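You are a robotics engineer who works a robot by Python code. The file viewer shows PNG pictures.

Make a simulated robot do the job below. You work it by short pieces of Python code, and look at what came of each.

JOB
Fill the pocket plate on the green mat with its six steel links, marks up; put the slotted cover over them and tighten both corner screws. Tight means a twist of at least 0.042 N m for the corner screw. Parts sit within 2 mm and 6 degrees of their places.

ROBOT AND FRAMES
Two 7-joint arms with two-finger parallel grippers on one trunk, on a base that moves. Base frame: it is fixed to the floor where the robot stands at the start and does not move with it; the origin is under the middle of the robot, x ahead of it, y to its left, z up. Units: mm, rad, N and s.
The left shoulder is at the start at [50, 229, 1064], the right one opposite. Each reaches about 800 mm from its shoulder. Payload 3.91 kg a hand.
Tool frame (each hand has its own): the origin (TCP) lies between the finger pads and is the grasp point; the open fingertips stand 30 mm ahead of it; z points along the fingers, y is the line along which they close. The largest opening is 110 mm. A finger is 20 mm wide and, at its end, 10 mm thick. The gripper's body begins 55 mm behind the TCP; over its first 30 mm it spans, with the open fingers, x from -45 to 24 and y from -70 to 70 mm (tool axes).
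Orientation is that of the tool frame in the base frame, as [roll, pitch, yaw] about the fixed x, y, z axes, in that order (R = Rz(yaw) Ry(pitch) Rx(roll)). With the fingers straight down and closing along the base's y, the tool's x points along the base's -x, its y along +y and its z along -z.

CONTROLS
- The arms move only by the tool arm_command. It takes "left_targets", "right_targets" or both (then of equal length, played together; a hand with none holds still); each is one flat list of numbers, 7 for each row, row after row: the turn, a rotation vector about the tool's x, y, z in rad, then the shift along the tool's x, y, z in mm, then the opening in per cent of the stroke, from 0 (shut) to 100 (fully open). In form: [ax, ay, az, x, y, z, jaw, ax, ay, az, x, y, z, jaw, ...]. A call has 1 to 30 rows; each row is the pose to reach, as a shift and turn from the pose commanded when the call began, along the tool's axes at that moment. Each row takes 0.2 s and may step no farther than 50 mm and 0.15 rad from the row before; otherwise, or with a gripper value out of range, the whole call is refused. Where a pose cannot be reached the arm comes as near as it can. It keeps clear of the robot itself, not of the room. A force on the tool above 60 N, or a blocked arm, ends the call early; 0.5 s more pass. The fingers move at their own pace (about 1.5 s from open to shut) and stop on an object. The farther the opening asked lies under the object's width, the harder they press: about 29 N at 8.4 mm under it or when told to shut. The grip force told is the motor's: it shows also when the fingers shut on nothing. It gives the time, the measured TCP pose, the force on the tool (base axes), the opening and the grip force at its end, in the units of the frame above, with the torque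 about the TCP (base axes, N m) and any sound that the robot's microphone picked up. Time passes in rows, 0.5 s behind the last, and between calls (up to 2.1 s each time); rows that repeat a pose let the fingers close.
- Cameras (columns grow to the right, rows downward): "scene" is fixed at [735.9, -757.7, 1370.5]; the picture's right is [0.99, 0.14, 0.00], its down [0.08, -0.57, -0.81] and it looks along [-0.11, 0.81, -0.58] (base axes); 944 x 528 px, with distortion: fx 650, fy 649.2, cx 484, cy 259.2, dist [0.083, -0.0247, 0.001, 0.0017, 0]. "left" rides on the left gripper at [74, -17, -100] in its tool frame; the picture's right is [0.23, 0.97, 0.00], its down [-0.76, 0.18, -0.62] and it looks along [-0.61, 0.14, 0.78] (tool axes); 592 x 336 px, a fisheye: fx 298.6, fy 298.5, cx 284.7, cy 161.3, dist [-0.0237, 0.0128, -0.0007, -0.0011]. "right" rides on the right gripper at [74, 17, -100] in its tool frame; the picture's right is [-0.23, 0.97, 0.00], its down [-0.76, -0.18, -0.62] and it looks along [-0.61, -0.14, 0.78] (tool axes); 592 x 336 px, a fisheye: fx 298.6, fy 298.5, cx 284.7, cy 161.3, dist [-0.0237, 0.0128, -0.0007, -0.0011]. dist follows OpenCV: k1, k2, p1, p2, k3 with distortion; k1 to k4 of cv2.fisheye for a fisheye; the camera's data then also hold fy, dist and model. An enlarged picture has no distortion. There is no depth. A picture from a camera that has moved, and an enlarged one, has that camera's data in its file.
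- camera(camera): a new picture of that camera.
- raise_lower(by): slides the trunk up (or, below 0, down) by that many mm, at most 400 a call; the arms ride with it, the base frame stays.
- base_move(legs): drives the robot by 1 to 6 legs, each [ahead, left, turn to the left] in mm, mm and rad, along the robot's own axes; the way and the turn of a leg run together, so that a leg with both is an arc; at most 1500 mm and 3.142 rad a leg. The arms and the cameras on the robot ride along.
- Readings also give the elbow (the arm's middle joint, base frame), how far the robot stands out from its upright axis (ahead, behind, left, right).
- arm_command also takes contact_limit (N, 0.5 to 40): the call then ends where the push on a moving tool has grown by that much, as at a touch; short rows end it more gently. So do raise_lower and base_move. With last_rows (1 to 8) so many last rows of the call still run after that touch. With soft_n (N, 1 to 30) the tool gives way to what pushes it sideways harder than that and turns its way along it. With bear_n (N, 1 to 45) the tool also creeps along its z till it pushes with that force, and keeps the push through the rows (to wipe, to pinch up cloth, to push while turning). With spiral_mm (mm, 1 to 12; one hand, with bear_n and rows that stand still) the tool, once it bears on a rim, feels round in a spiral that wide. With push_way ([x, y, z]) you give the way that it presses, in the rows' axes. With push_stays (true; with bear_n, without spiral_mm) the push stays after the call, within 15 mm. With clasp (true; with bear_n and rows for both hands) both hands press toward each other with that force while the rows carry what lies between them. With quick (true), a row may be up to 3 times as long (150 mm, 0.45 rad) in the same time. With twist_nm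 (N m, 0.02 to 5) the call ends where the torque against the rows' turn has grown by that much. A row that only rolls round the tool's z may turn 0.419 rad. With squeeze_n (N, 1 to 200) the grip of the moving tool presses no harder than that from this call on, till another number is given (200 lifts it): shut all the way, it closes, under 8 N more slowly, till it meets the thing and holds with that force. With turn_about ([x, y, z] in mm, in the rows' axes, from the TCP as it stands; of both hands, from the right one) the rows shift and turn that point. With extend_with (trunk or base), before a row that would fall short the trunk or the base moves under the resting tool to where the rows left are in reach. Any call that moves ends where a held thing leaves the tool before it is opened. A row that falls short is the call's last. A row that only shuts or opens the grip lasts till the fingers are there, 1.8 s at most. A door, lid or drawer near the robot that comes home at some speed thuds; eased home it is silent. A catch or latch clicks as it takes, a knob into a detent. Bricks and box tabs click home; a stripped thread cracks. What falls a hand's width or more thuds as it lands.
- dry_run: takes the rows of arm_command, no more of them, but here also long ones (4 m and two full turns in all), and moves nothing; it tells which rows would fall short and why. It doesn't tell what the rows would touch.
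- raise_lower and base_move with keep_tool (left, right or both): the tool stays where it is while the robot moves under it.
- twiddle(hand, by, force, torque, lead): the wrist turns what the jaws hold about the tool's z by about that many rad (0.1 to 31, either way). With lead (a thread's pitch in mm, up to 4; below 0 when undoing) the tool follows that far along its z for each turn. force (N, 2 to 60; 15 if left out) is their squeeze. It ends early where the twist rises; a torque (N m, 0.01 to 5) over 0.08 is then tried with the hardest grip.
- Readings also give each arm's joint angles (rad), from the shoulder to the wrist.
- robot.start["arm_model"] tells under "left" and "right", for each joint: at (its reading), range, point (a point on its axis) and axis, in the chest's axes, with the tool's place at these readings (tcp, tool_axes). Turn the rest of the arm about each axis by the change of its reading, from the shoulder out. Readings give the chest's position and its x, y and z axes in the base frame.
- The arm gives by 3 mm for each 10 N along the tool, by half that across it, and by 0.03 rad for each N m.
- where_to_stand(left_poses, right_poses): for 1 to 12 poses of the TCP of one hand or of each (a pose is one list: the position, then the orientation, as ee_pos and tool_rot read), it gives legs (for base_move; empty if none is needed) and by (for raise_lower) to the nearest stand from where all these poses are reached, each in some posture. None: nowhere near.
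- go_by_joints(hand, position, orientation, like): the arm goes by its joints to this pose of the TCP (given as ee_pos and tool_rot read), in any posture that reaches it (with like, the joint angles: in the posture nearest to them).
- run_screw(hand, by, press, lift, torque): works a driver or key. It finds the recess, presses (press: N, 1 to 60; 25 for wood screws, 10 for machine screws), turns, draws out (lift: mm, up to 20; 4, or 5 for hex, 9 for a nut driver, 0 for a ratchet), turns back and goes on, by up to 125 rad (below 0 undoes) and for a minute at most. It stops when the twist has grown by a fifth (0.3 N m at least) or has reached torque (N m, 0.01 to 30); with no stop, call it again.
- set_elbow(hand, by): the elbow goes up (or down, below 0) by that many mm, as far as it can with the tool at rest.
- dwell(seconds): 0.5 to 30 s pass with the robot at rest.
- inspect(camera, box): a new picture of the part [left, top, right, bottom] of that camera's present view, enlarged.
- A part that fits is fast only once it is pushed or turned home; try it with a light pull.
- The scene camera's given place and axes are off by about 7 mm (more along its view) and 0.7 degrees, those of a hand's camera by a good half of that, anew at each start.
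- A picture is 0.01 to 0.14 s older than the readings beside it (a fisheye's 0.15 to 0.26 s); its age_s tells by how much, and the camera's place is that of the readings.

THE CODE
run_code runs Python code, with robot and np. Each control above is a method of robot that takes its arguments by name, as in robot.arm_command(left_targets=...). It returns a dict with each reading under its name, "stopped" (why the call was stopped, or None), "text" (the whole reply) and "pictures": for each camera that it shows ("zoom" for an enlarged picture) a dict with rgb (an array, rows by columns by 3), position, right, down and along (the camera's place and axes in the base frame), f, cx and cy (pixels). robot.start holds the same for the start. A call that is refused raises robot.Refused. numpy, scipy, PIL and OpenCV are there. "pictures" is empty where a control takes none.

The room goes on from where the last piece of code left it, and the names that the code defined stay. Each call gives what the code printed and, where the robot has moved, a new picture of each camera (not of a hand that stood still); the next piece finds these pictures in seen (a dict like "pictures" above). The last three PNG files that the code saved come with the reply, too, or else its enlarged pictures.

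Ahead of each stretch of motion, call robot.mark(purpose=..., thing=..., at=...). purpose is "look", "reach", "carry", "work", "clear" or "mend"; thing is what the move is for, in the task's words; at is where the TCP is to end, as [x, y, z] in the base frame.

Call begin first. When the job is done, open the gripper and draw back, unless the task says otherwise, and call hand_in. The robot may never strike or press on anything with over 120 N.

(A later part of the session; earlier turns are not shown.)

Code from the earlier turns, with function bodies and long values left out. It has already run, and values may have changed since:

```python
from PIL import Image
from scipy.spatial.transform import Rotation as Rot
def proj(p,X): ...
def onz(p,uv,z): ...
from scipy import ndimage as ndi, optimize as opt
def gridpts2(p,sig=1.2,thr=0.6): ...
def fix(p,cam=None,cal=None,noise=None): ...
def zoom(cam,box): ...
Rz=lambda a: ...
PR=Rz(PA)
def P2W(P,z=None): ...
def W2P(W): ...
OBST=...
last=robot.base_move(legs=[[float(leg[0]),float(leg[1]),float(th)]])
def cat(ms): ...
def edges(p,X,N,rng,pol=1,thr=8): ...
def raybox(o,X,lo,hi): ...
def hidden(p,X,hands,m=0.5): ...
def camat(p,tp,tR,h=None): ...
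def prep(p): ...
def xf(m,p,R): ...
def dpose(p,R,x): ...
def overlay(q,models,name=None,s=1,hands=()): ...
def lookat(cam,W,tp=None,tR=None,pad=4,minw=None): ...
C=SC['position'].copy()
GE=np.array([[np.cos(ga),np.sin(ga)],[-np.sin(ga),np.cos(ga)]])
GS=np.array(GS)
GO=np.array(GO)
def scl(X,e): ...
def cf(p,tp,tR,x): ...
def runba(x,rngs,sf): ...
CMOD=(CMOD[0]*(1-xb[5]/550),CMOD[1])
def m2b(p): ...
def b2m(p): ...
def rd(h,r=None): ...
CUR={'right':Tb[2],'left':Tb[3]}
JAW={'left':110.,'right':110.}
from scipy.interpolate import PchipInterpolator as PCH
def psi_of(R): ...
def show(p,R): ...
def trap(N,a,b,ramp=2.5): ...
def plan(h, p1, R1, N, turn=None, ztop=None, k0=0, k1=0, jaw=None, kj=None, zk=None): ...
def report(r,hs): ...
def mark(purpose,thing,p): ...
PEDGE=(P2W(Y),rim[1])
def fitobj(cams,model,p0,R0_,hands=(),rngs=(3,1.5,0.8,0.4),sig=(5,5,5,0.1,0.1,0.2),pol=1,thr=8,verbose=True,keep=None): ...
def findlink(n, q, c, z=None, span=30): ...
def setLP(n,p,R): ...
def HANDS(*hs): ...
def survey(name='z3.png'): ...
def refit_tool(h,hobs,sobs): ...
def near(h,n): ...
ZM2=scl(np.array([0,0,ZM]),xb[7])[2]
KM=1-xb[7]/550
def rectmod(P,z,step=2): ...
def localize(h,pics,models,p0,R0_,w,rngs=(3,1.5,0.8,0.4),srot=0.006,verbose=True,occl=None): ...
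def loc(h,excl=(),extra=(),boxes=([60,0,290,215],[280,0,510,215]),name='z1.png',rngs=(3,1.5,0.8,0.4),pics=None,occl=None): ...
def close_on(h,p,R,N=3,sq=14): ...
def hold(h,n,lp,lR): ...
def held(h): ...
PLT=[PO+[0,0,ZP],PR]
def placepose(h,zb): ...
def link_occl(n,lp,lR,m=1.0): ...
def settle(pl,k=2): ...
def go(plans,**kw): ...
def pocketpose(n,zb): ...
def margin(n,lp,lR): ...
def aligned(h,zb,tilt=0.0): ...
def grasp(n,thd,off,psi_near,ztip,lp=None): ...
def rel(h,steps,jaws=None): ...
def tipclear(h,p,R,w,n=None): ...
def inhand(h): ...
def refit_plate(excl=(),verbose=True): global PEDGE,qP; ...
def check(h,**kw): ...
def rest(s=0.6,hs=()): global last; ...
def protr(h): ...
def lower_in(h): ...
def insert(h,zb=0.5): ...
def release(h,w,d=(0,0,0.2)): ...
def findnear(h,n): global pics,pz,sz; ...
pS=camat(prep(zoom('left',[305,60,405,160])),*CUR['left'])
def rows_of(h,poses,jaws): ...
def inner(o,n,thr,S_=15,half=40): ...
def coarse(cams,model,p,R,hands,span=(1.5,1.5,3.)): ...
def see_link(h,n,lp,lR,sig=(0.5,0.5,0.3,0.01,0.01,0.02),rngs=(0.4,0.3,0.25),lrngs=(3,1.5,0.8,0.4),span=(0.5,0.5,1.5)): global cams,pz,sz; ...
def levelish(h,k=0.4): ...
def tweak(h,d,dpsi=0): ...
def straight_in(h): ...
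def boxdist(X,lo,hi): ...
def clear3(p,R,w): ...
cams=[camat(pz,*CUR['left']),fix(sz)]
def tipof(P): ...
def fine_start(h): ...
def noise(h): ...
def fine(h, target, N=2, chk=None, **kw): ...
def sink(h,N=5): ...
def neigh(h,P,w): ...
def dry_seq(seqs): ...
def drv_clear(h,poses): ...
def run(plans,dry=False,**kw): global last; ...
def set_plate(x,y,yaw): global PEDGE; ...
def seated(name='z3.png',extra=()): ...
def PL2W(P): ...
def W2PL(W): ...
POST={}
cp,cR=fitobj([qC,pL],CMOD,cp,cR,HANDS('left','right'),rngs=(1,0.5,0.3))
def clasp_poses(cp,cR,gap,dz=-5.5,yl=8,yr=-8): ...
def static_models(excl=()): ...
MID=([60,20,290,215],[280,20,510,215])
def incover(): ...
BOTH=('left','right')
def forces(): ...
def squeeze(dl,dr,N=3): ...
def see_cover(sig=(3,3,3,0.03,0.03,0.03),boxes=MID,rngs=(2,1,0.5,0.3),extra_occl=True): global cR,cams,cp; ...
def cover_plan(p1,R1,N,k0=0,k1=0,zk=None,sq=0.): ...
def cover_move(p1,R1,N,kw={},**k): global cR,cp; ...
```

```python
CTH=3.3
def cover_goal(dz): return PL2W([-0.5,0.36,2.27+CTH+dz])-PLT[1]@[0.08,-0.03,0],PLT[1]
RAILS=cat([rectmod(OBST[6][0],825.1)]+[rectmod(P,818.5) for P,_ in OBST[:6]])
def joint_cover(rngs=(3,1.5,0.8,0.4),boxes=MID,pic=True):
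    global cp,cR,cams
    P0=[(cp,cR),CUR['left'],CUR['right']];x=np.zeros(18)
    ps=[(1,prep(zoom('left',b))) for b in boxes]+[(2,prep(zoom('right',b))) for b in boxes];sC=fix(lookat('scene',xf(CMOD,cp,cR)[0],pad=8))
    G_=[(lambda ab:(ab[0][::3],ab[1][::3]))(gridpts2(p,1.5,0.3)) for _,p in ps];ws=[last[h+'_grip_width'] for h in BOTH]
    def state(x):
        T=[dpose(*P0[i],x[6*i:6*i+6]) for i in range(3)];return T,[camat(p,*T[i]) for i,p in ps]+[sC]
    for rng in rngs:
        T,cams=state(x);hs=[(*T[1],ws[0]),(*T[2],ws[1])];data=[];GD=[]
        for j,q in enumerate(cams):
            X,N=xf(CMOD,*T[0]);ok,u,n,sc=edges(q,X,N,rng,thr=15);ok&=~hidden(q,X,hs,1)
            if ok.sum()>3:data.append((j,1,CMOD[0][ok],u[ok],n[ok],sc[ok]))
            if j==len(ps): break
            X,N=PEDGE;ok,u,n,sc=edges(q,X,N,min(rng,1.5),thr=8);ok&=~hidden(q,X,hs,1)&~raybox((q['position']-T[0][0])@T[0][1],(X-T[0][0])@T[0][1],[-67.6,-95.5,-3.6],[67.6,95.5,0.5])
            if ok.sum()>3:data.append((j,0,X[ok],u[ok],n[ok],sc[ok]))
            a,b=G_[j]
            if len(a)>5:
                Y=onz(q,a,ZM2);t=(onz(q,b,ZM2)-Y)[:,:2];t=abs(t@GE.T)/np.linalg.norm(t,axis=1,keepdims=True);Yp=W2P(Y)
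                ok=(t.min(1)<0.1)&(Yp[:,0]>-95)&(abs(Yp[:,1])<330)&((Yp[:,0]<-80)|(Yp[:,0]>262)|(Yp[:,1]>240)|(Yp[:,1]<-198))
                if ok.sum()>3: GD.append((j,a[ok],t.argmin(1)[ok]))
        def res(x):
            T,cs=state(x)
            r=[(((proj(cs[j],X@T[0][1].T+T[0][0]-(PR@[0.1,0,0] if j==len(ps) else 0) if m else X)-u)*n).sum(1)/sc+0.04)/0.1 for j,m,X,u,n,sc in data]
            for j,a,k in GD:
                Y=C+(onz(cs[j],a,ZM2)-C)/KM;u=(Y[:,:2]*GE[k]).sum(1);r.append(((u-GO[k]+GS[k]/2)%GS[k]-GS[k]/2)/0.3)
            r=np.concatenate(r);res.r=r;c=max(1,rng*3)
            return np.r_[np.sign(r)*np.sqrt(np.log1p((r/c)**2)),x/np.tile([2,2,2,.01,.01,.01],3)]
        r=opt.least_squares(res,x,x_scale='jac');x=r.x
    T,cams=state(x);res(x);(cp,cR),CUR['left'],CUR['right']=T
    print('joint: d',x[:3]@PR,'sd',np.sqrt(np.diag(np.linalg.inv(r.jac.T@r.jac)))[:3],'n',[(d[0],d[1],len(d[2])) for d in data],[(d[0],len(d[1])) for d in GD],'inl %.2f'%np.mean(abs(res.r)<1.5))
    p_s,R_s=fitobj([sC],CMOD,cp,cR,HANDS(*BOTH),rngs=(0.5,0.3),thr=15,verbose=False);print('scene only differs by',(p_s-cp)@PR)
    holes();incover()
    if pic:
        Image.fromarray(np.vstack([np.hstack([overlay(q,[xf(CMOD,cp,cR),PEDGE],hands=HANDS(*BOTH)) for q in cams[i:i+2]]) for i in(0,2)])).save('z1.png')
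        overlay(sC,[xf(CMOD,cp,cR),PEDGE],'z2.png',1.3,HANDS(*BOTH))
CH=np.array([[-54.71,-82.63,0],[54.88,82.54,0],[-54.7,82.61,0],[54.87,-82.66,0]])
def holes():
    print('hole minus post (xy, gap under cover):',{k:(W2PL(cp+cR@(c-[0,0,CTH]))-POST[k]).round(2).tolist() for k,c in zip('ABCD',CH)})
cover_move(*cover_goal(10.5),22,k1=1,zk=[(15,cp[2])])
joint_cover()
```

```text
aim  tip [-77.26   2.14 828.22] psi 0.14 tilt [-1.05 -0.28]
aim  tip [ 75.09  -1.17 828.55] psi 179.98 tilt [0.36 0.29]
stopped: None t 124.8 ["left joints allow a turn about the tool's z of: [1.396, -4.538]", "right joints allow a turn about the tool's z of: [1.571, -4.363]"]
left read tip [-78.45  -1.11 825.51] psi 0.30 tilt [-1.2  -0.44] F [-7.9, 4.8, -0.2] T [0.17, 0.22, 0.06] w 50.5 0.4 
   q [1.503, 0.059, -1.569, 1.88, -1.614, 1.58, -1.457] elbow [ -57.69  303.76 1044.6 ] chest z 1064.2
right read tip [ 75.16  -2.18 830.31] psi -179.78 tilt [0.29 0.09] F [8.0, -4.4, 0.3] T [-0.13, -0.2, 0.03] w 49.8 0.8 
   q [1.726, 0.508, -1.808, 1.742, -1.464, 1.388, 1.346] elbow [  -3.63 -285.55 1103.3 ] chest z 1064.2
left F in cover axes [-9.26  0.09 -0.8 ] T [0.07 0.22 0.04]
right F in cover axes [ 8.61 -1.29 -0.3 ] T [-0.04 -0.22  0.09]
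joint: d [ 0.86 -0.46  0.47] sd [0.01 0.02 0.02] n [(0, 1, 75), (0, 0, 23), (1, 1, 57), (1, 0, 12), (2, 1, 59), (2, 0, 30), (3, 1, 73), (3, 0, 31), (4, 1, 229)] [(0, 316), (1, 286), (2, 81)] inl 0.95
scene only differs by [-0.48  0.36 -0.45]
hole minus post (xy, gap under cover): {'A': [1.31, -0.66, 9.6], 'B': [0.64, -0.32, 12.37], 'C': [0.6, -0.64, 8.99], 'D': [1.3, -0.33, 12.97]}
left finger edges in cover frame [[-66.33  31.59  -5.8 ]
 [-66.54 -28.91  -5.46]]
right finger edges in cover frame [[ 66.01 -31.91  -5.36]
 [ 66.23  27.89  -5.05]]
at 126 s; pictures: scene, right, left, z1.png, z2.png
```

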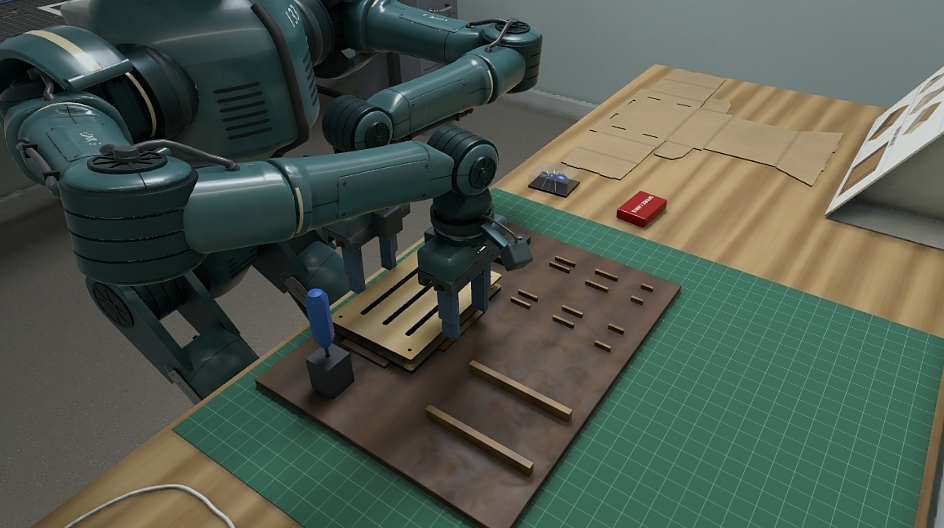

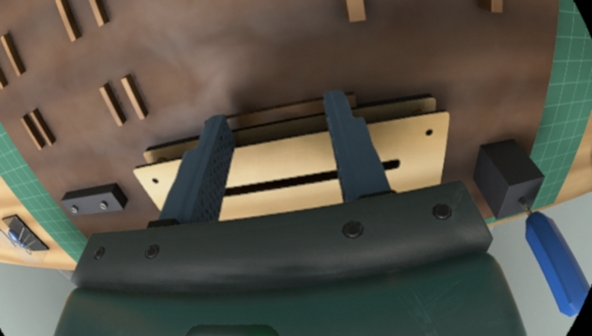

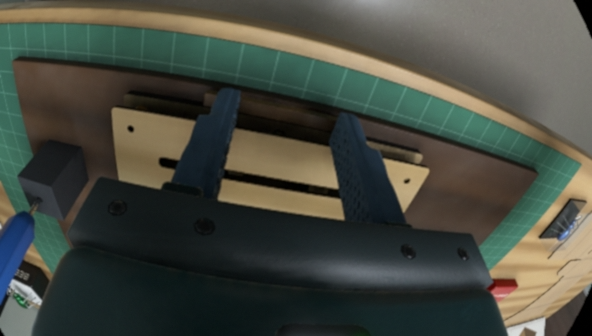

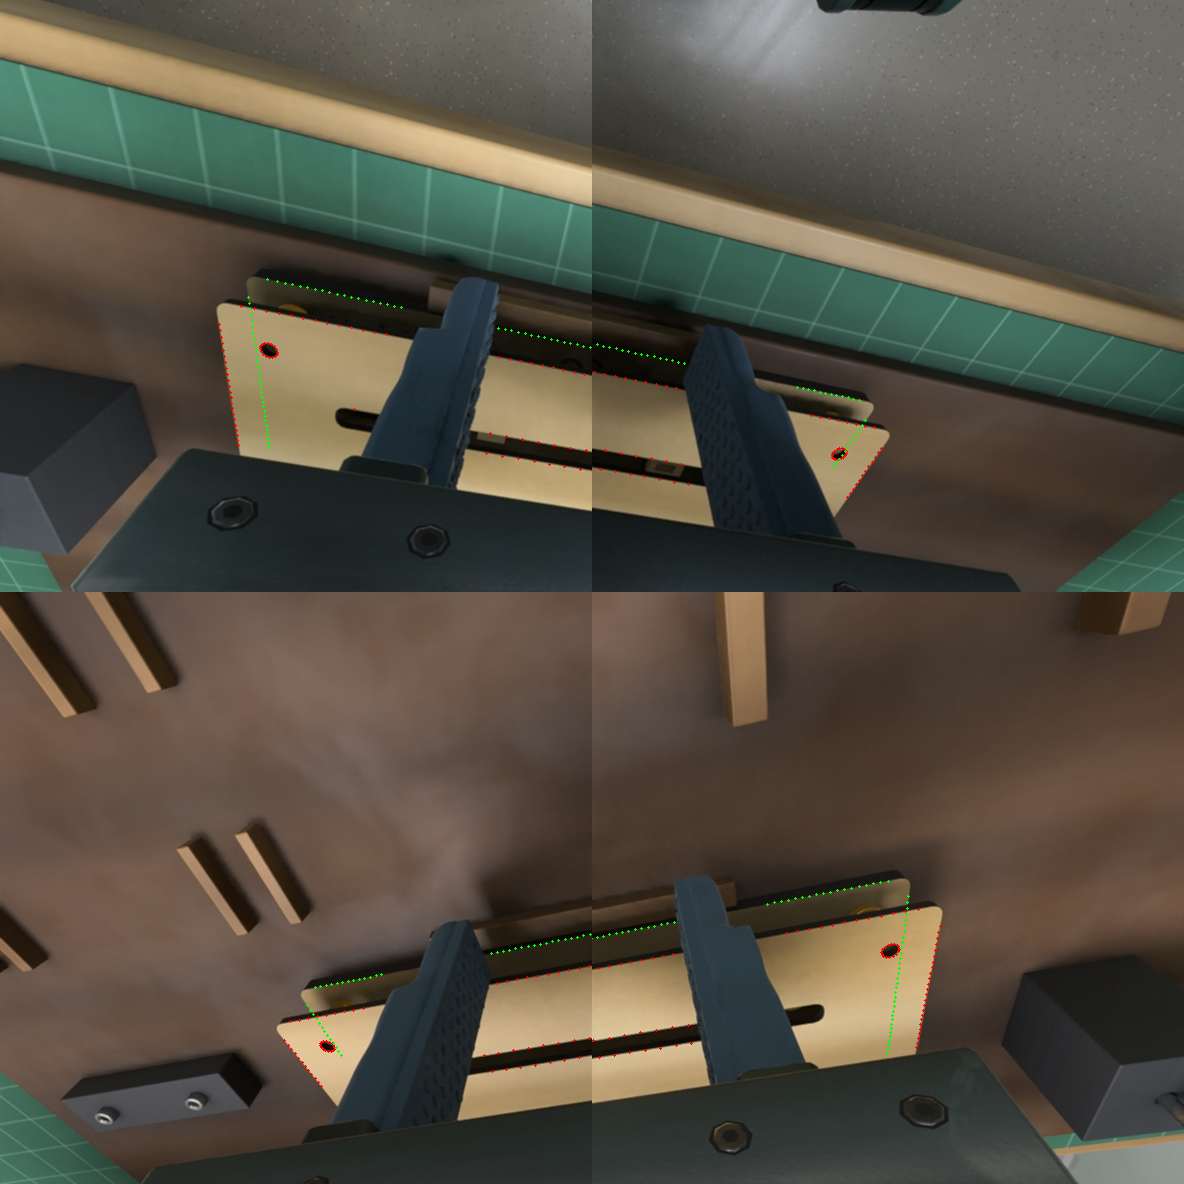

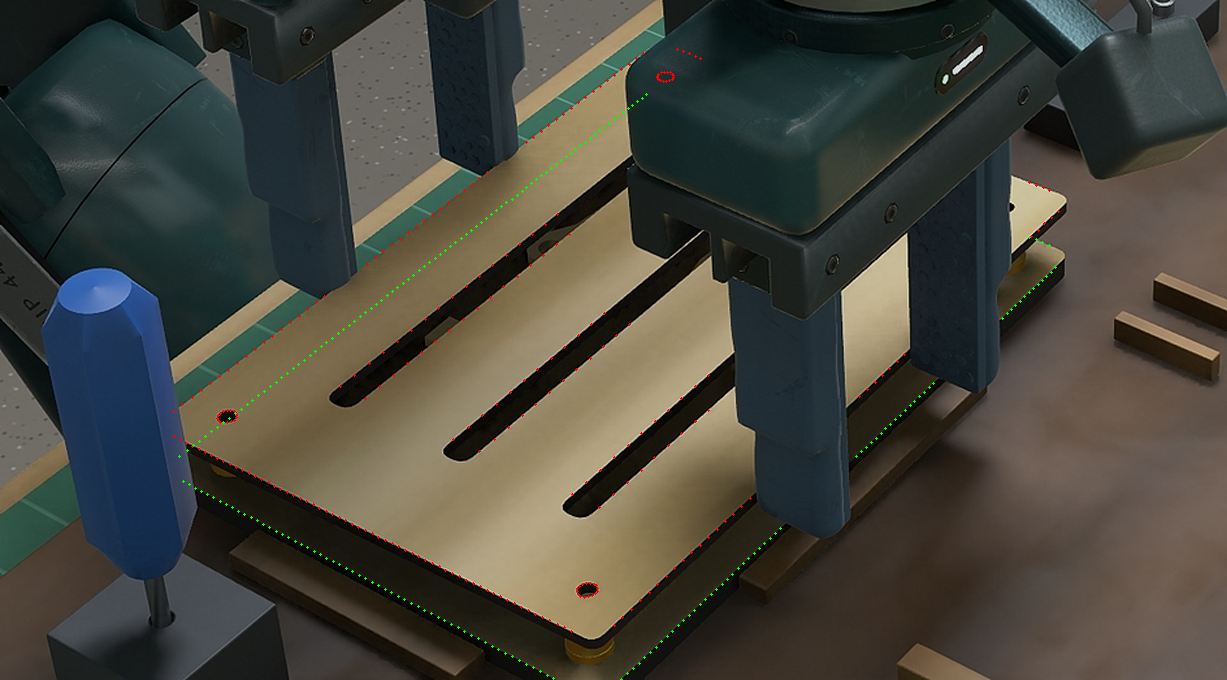

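```python
def cover_step(gap,N=3,gain=1.,kw={}):
    global cp,cR
    p1,R1=cover_goal(gap);v=Rot.from_matrix(R1@cR.T).as_rotvec();v=PR@((v@PR)*[1,0,gain]);pls={}
    for h,sg in(('left',-1),('right',1)):
        m=np.array([sg*66.85,0,-1.6]);c0=cp+cR@m;d=(p1+R1@m-c0)*[gain,gain,1];dR=Rot.from_rotvec(v).as_matrix();tp,tR=CUR[h]
        pls[h]=plan(h,c0+d+dR@(tp-c0),dR@tR,N,k1=N-2 if N>3 else 0)
    go(pls,**kw)
    if not last['stopped']: cp,cR=p1,R1
    rest(0.9);forces()
cover_step(7.3);joint_cover(pic=False)
```

```text
aim  tip [-77.32   2.01 825.09] psi -0.04 tilt [-1.33 -0.32]
aim  tip [ 75.23  -0.95 825.28] psi 179.97 tilt [0.18 0.29]
stopped: None t 126.8 ["left joints allow a turn about the tool's z of: [1.396, -4.538]", "right joints allow a turn about the tool's z of: [1.571, -4.363]"]
left read tip [-79.98   0.52 824.61] psi -0.04 tilt [-1.26 -0.2 ] F [-6.4, 6.1, 0.2] T [0.19, 0.14, 0.1] w 50.7 0.1 
   q [1.503, 0.058, -1.573, 1.883, -1.616, 1.581, -1.457] elbow [ -57.55  299.82 1043.2 ] chest z 1064.2
right read tip [ 74.33  -3.64 824.  ] psi 179.93 tilt [0.11 0.09] F [8.1, -4.7, -1.0] T [-0.18, -0.13, 0.12] w 50.0 0.7 
   q [1.716, 0.508, -1.813, 1.745, -1.477, 1.377, 1.354] elbow [  -7.48 -285.86 1099.  ] chest z 1064.2
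left F in cover axes [-8.38  1.74  0.4 ] T [0.05 0.24 0.06]
right F in cover axes [ 7.68 -1.19  0.3 ] T [-0.08 -0.2   0.13]
joint: d [-0.3   0.    0.25] sd [0.01 0.02 0.02] n [(0, 1, 75), (0, 0, 13), (1, 1, 57), (1, 0, 11), (2, 1, 60), (2, 0, 28), (3, 1, 72), (3, 0, 31), (4, 1, 230)] [(0, 290), (1, 314), (2, 47)] inl 0.96
scene only differs by [-0.36  0.29 -0.32]
hole minus post (xy, gap under cover): {'A': [-0.2, -0.04, 8.11], 'B': [-0.38, -0.01, 7.01], 'C': [-0.47, -0.03, 7.19], 'D': [-0.15, -0.02, 7.93]}
left finger edges in cover frame [[-66.16  31.63  -5.73]
 [-66.45 -29.07  -5.86]]
right finger edges in cover frame [[ 66.1  -31.91  -5.41]
 [ 66.37  28.09  -4.89]]
at 128 s; pictures: scene, right, 484_zoom.png, 485_zoom.png, 486_zoom.png
```

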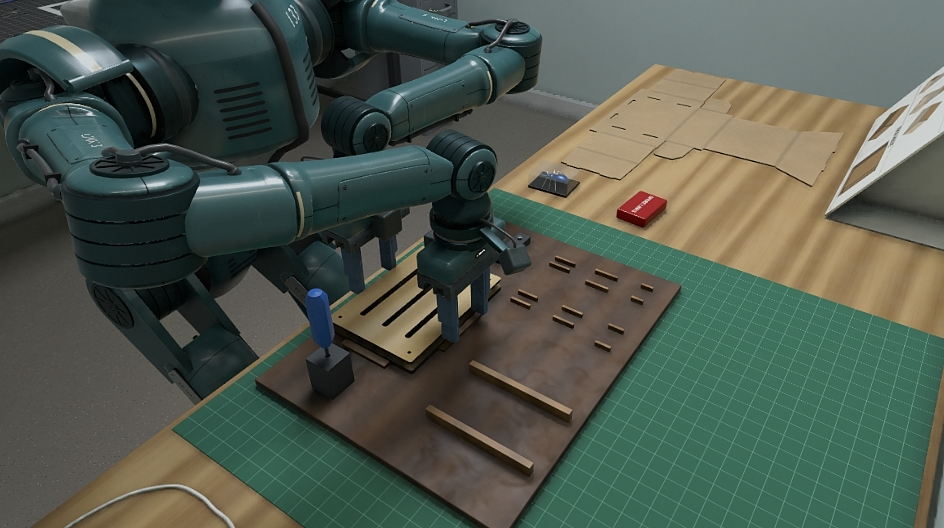

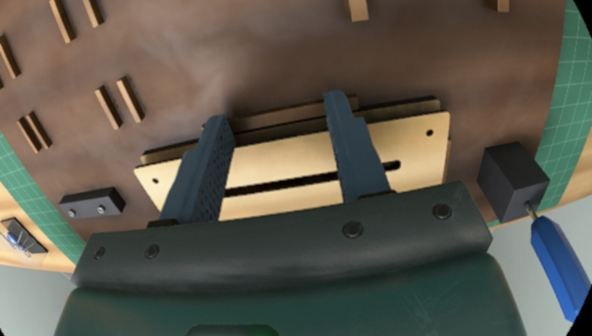

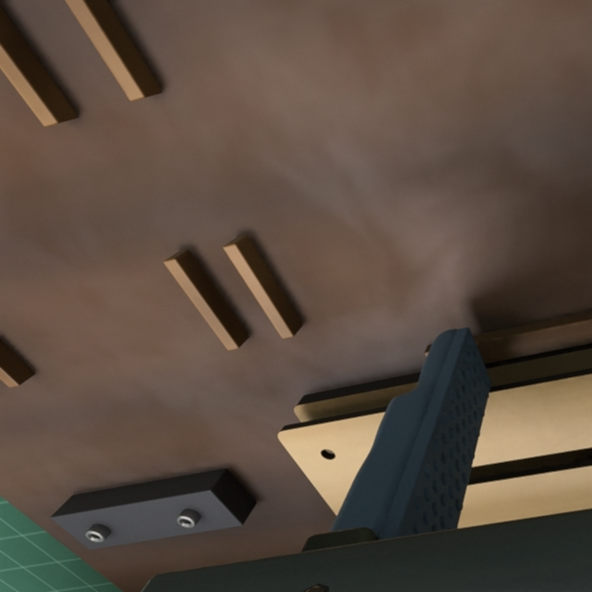

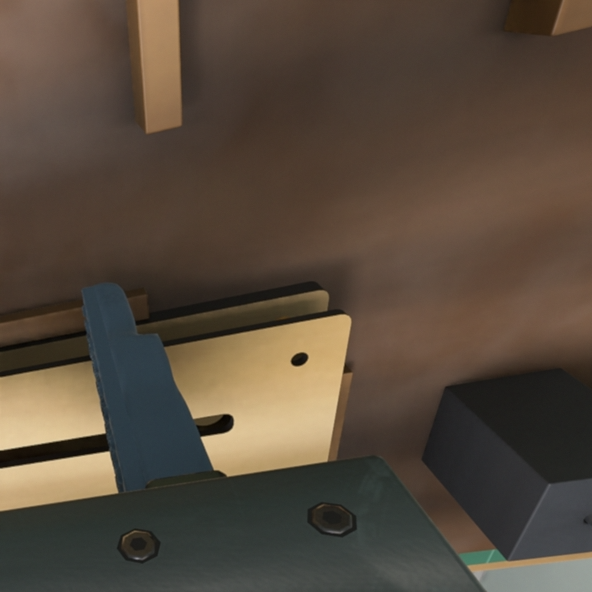

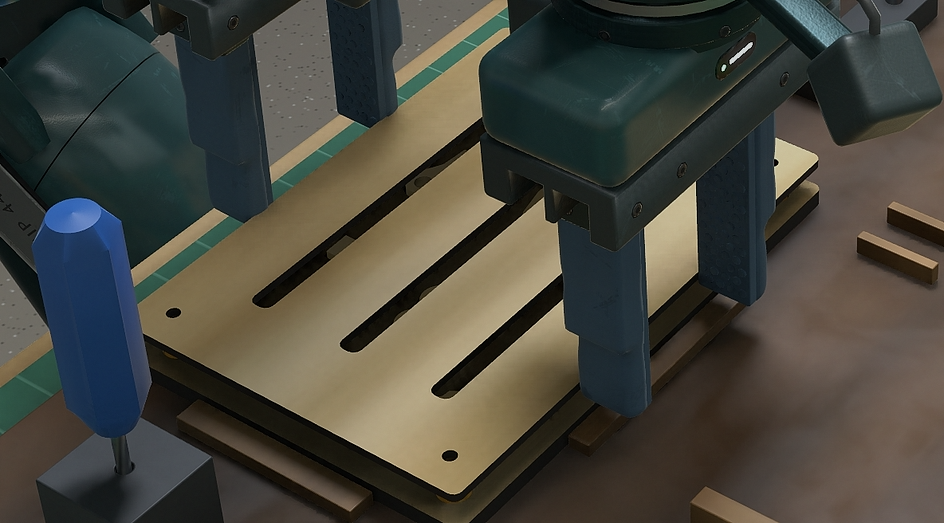

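```python
import inspect as _i
forces()
cover_step(3.2,N=5,kw=dict(contact_limit=6)); joint_cover()
```

```text
left F in cover axes [-8.38  1.75  0.4 ] T [0.05 0.24 0.06]
right F in cover axes [ 7.67 -1.21  0.3 ] T [-0.08 -0.21  0.13]
aim  tip [-77.33   1.96 820.8 ] psi -0.10 tilt [-1.27  0.13]
aim  tip [ 75.22  -0.86 821.23] psi 179.92 tilt [0.05 0.49]
stopped: None t 128.9 ["left joints allow a turn about the tool's z of: [1.396, -4.538]", "right joints allow a turn about the tool's z of: [1.571, -4.363]"]
left read tip [-79.3    0.56 820.51] psi -0.11 tilt [-1.32  0.49] F [-8.2, 4.5, 0.1] T [0.14, 0.21, 0.05] w 50.8 0.5 
   q [1.499, 0.049, -1.585, 1.873, -1.623, 1.581, -1.461] elbow [ -56.45  298.69 1041.9 ] chest z 1064.2
right read tip [ 74.51  -2.64 819.8 ] psi 179.82 tilt [0.   0.72] F [9.8, -3.9, 0.3] T [-0.13, -0.21, 0.01] w 50.0 0.3 
   q [1.709, 0.515, -1.813, 1.745, -1.48, 1.367, 1.351] elbow [  -6.56 -287.75 1095.7 ] chest z 1064.2
left F in cover axes [-8.98  0.67 -0.9 ] T [0.06 0.23 0.11]
right F in cover axes [10.37 -0.33  0.9 ] T [-0.04 -0.26  0.04]
joint: d [ 0.25 -0.43  0.4 ] sd [0.01 0.02 0.02] n [(0, 1, 75), (0, 0, 7), (1, 1, 53), (1, 0, 12), (2, 1, 59), (2, 0, 26), (3, 1, 72), (3, 0, 30), (4, 1, 221)] [(0, 283), (1, 297), (2, 44)] inl 0.96
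scene only differs by [-0.38  0.29 -0.34]
hole minus post (xy, gap under cover): {'A': [-0.01, -0.2, 3.16], 'B': [0.57, -0.67, 4.06], 'C': [0.48, -0.18, 3.46], 'D': [0.04, -0.67, 3.76]}
left finger edges in cover frame [[-66.16  31.64  -5.69]
 [-66.43 -29.16  -6.05]]
right finger edges in cover frame [[ 66.13 -31.96  -5.4 ]
 [ 66.29  28.04  -4.77]]
at 130 s; pictures: scene, right, left, z1.png, z2.png
```

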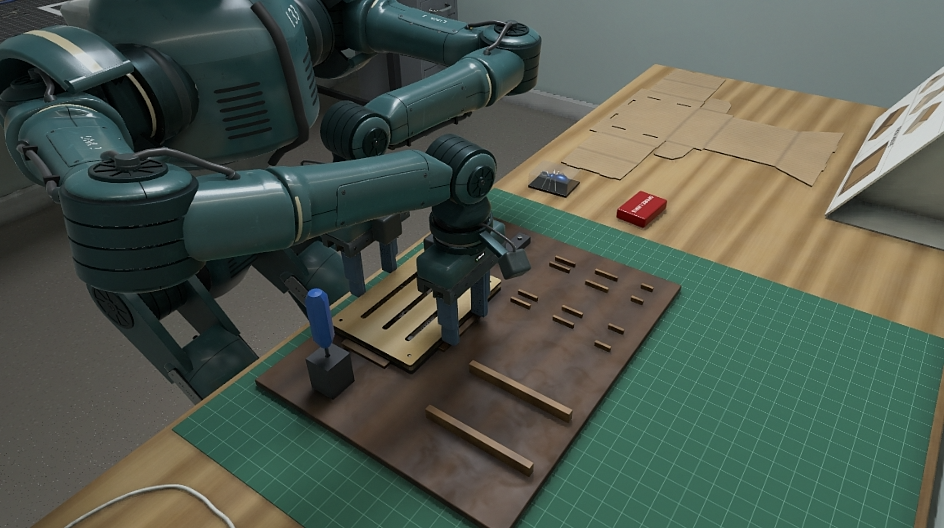

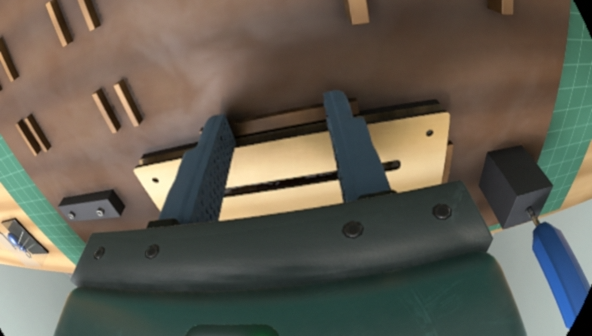

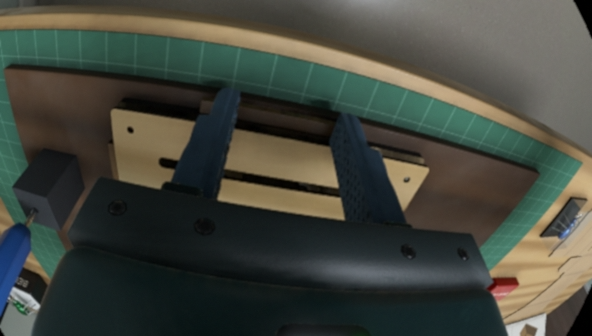

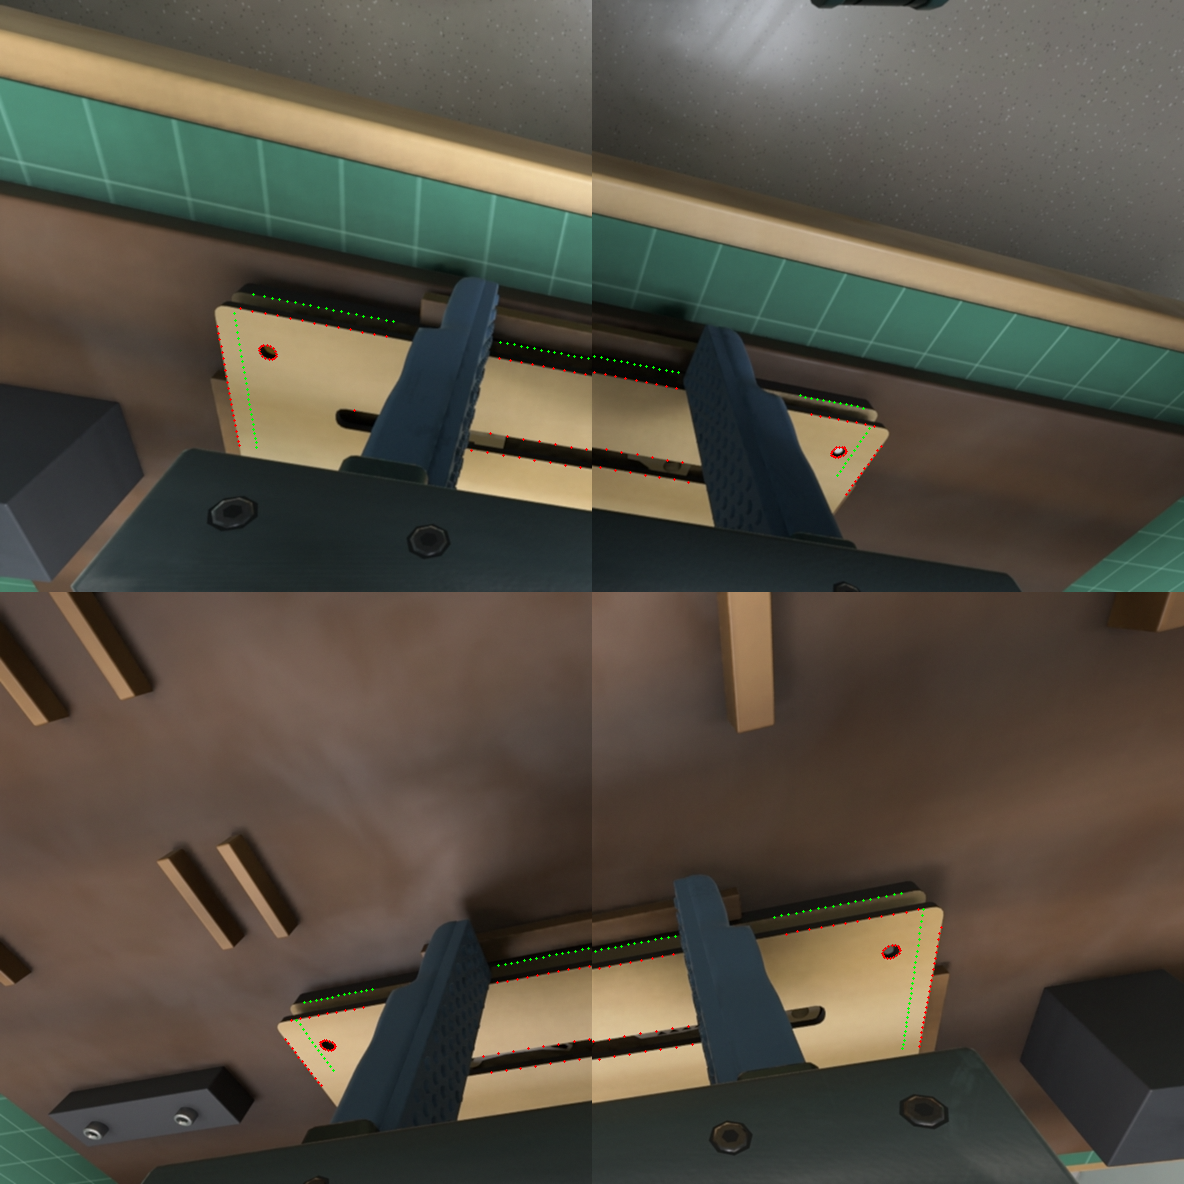

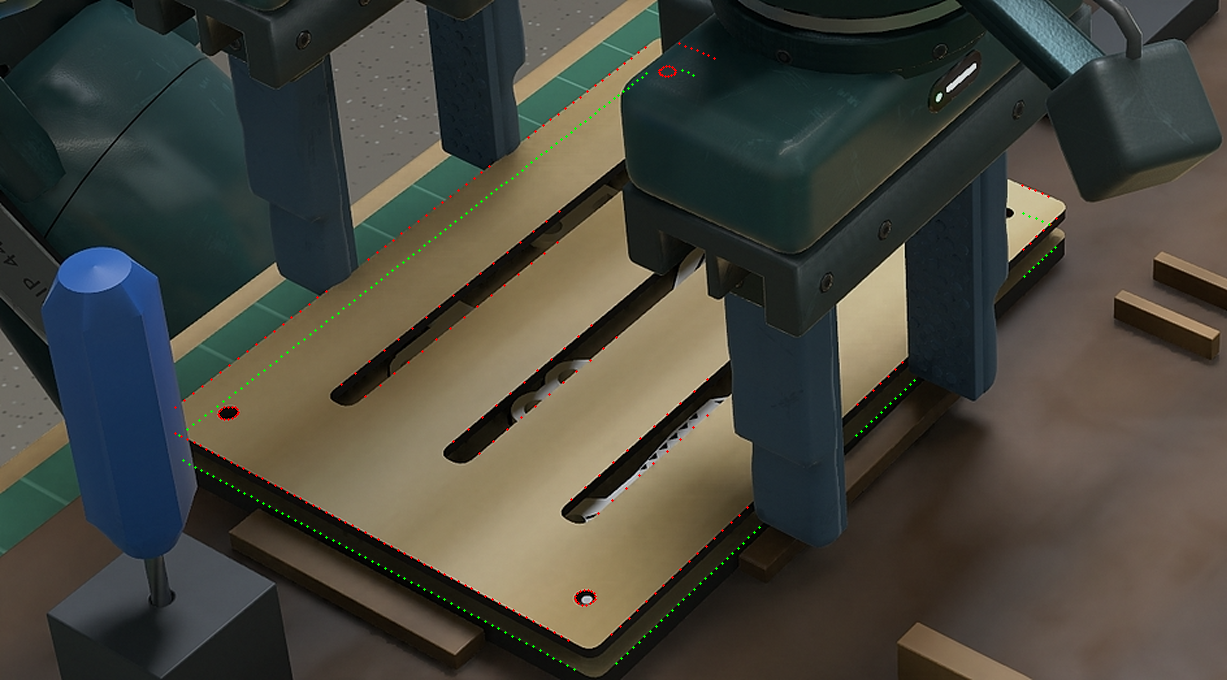

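```python
cover_step(0.1,N=5,gain=0.6,kw=dict(contact_limit=6)); joint_cover()
```

```text
aim  tip [-77.18   1.82 817.64] psi -0.13 tilt [-1.32  0.34]
aim  tip [ 75.32  -1.14 818.18] psi 179.96 tilt [0.01 0.6 ]
stopped: None t 131.3 ["left joints allow a turn about the tool's z of: [1.396, -4.538]", "right joints allow a turn about the tool's z of: [1.571, -4.363]"]
left read tip [-79.23   0.95 817.8 ] psi -0.11 tilt [-1.2   0.38] F [-7.9, 6.1, -0.3] T [0.05, 0.21, 0.11] w 50.7 1.0 
   q [1.494, 0.051, -1.59, 1.876, -1.63, 1.578, -1.457] elbow [ -57.66  301.88 1038.4 ] chest z 1064.2
right read tip [ 74.39  -2.73 817.7 ] psi 179.82 tilt [0.12 0.72] F [8.8, -5.6, 2.0] T [-0.12, -0.23, 0.12] w 50.0 0.6 
   q [1.702, 0.513, -1.817, 1.747, -1.487, 1.361, 1.353] elbow [  -3.74 -287.16 1093.2 ] chest z 1064.2
left F in cover axes [-7.97  2.27 -0.5 ] T [0.01 0.26 0.11]
right F in cover axes [ 8.87 -1.83  1.1 ] T [-0.04 -0.24  0.09]
joint: d [-0.32 -0.37  0.21] sd [0.01 0.02 0.02] n [(0, 1, 75), (1, 1, 54), (2, 1, 60), (2, 0, 25), (3, 1, 69), (3, 0, 31), (4, 1, 227)] [(0, 261), (1, 291), (2, 31)] inl 0.92
scene only differs by [-0.49  0.36 -0.44]
hole minus post (xy, gap under cover): {'A': [-0.4, -0.28, 0.28], 'B': [-0.21, -0.49, 0.34], 'C': [-0.3, -0.26, 0.53], 'D': [-0.36, -0.49, 0.09]}
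left finger edges in cover frame [[-66.12  31.59  -5.67]
 [-66.43 -29.11  -5.98]]
right finger edges in cover frame [[ 66.12 -31.9   -5.46]
 [ 66.31  28.1   -4.83]]
at 132 s; pictures: scene, right, z1.png, z2.png
```

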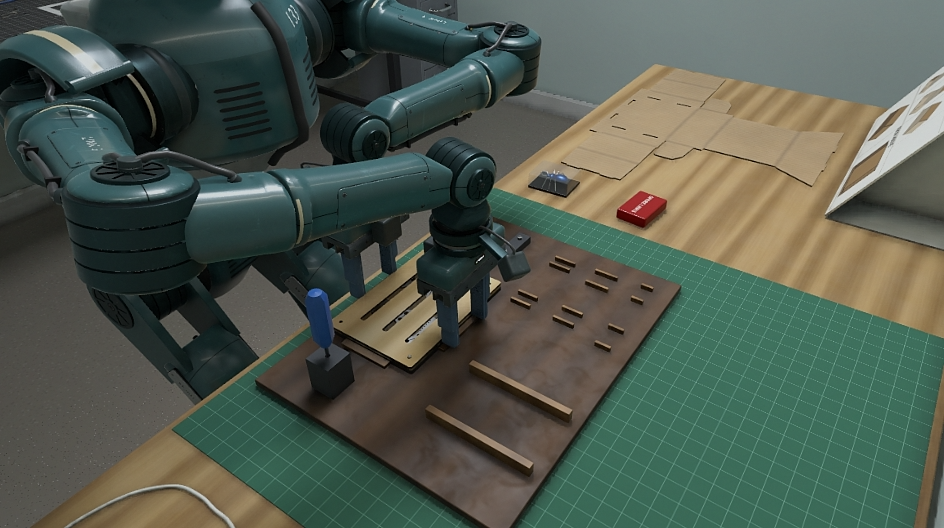

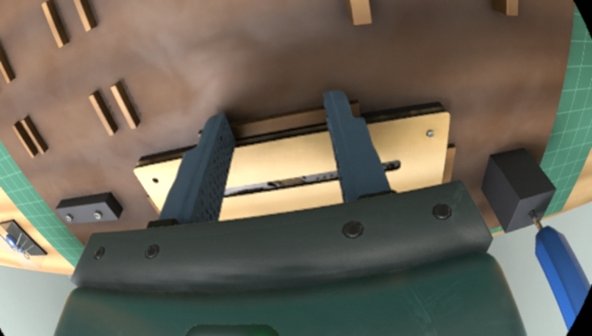

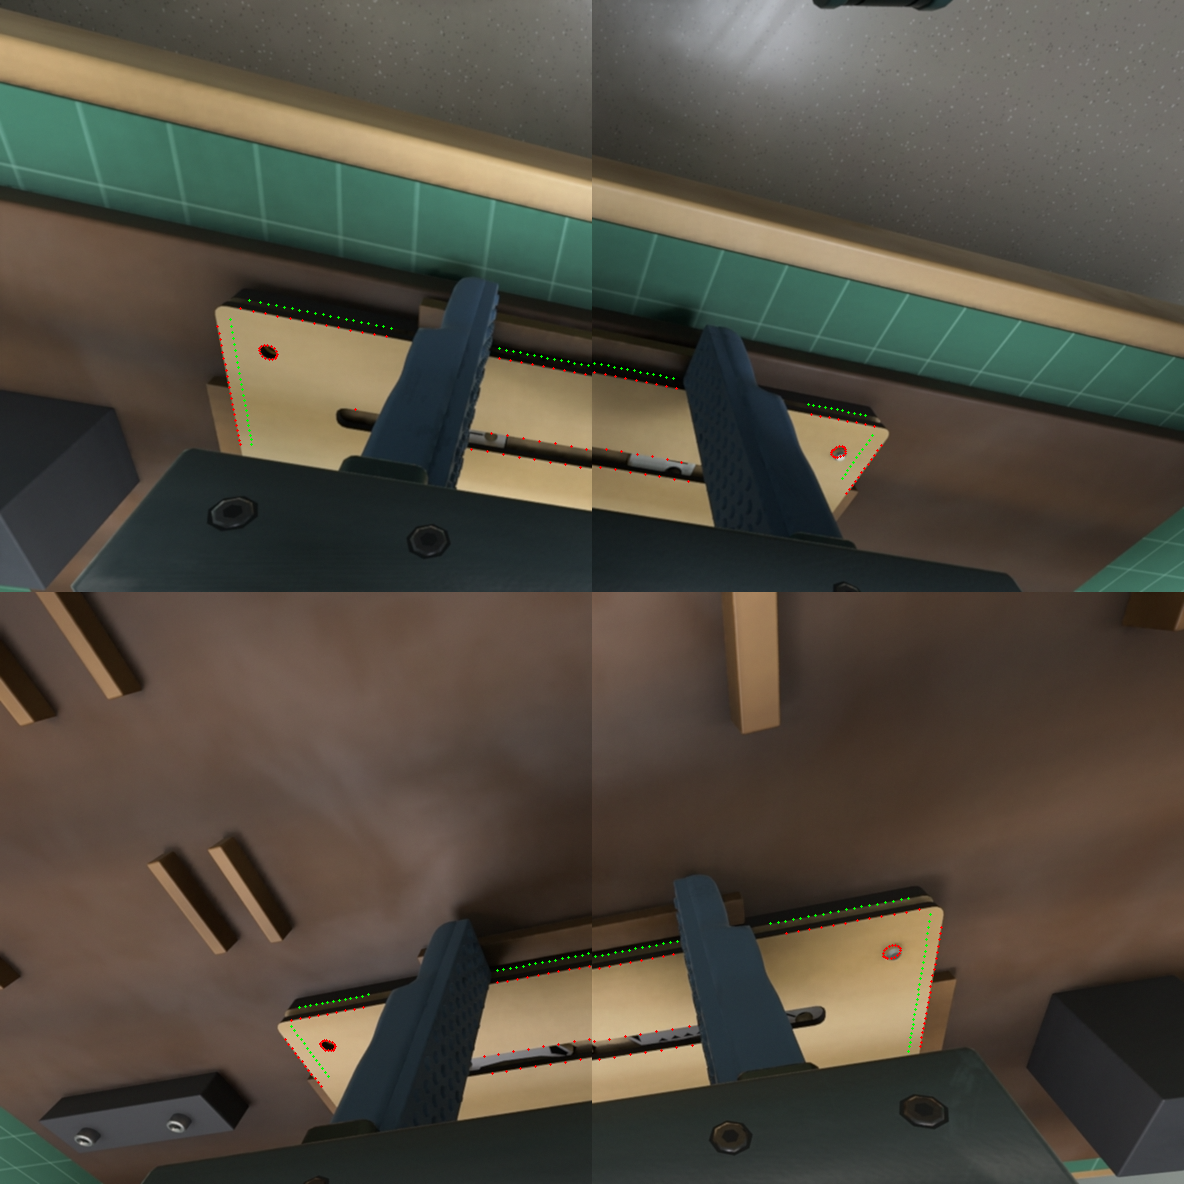

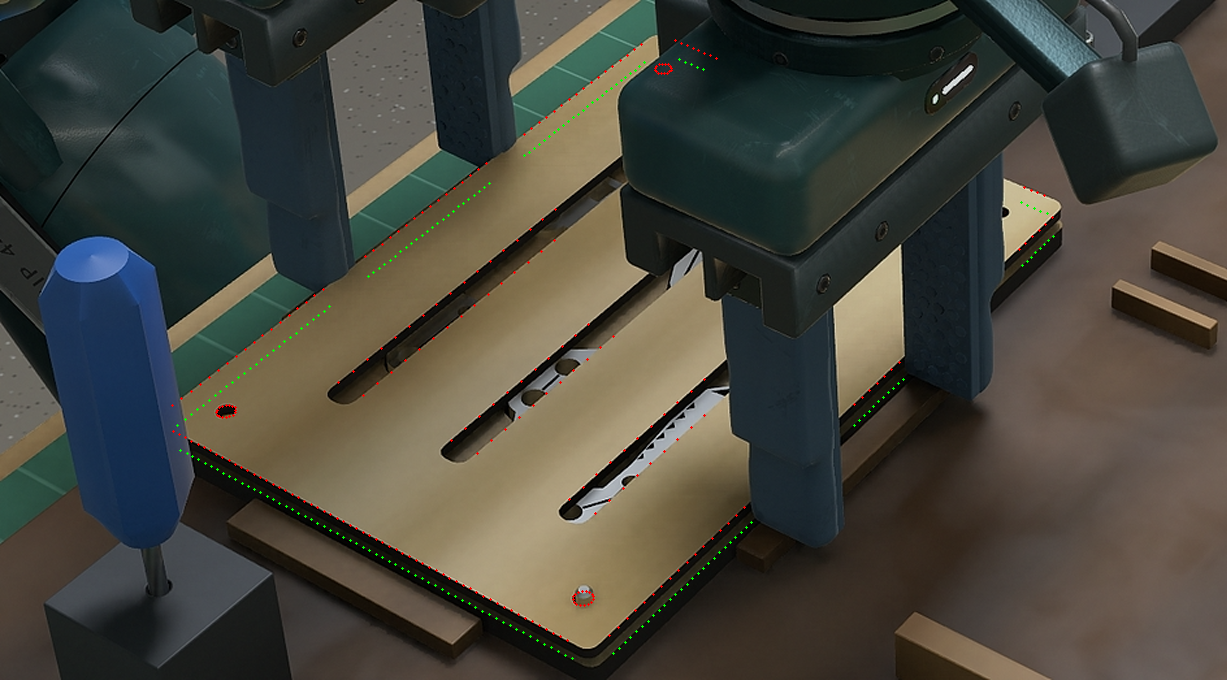

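```python
SW=[P2W([30,157],827),P2W([30,197],827)]
pS2=camat(lookat('right',np.array(SW),*CUR['right'],pad=14),*CUR['right'])
overlay(pS2,[],'z1.png',2)
overlay(pS,[],'z2.png',2)
```

```text
at 132 s; pictures: z1.png, z2.png
```

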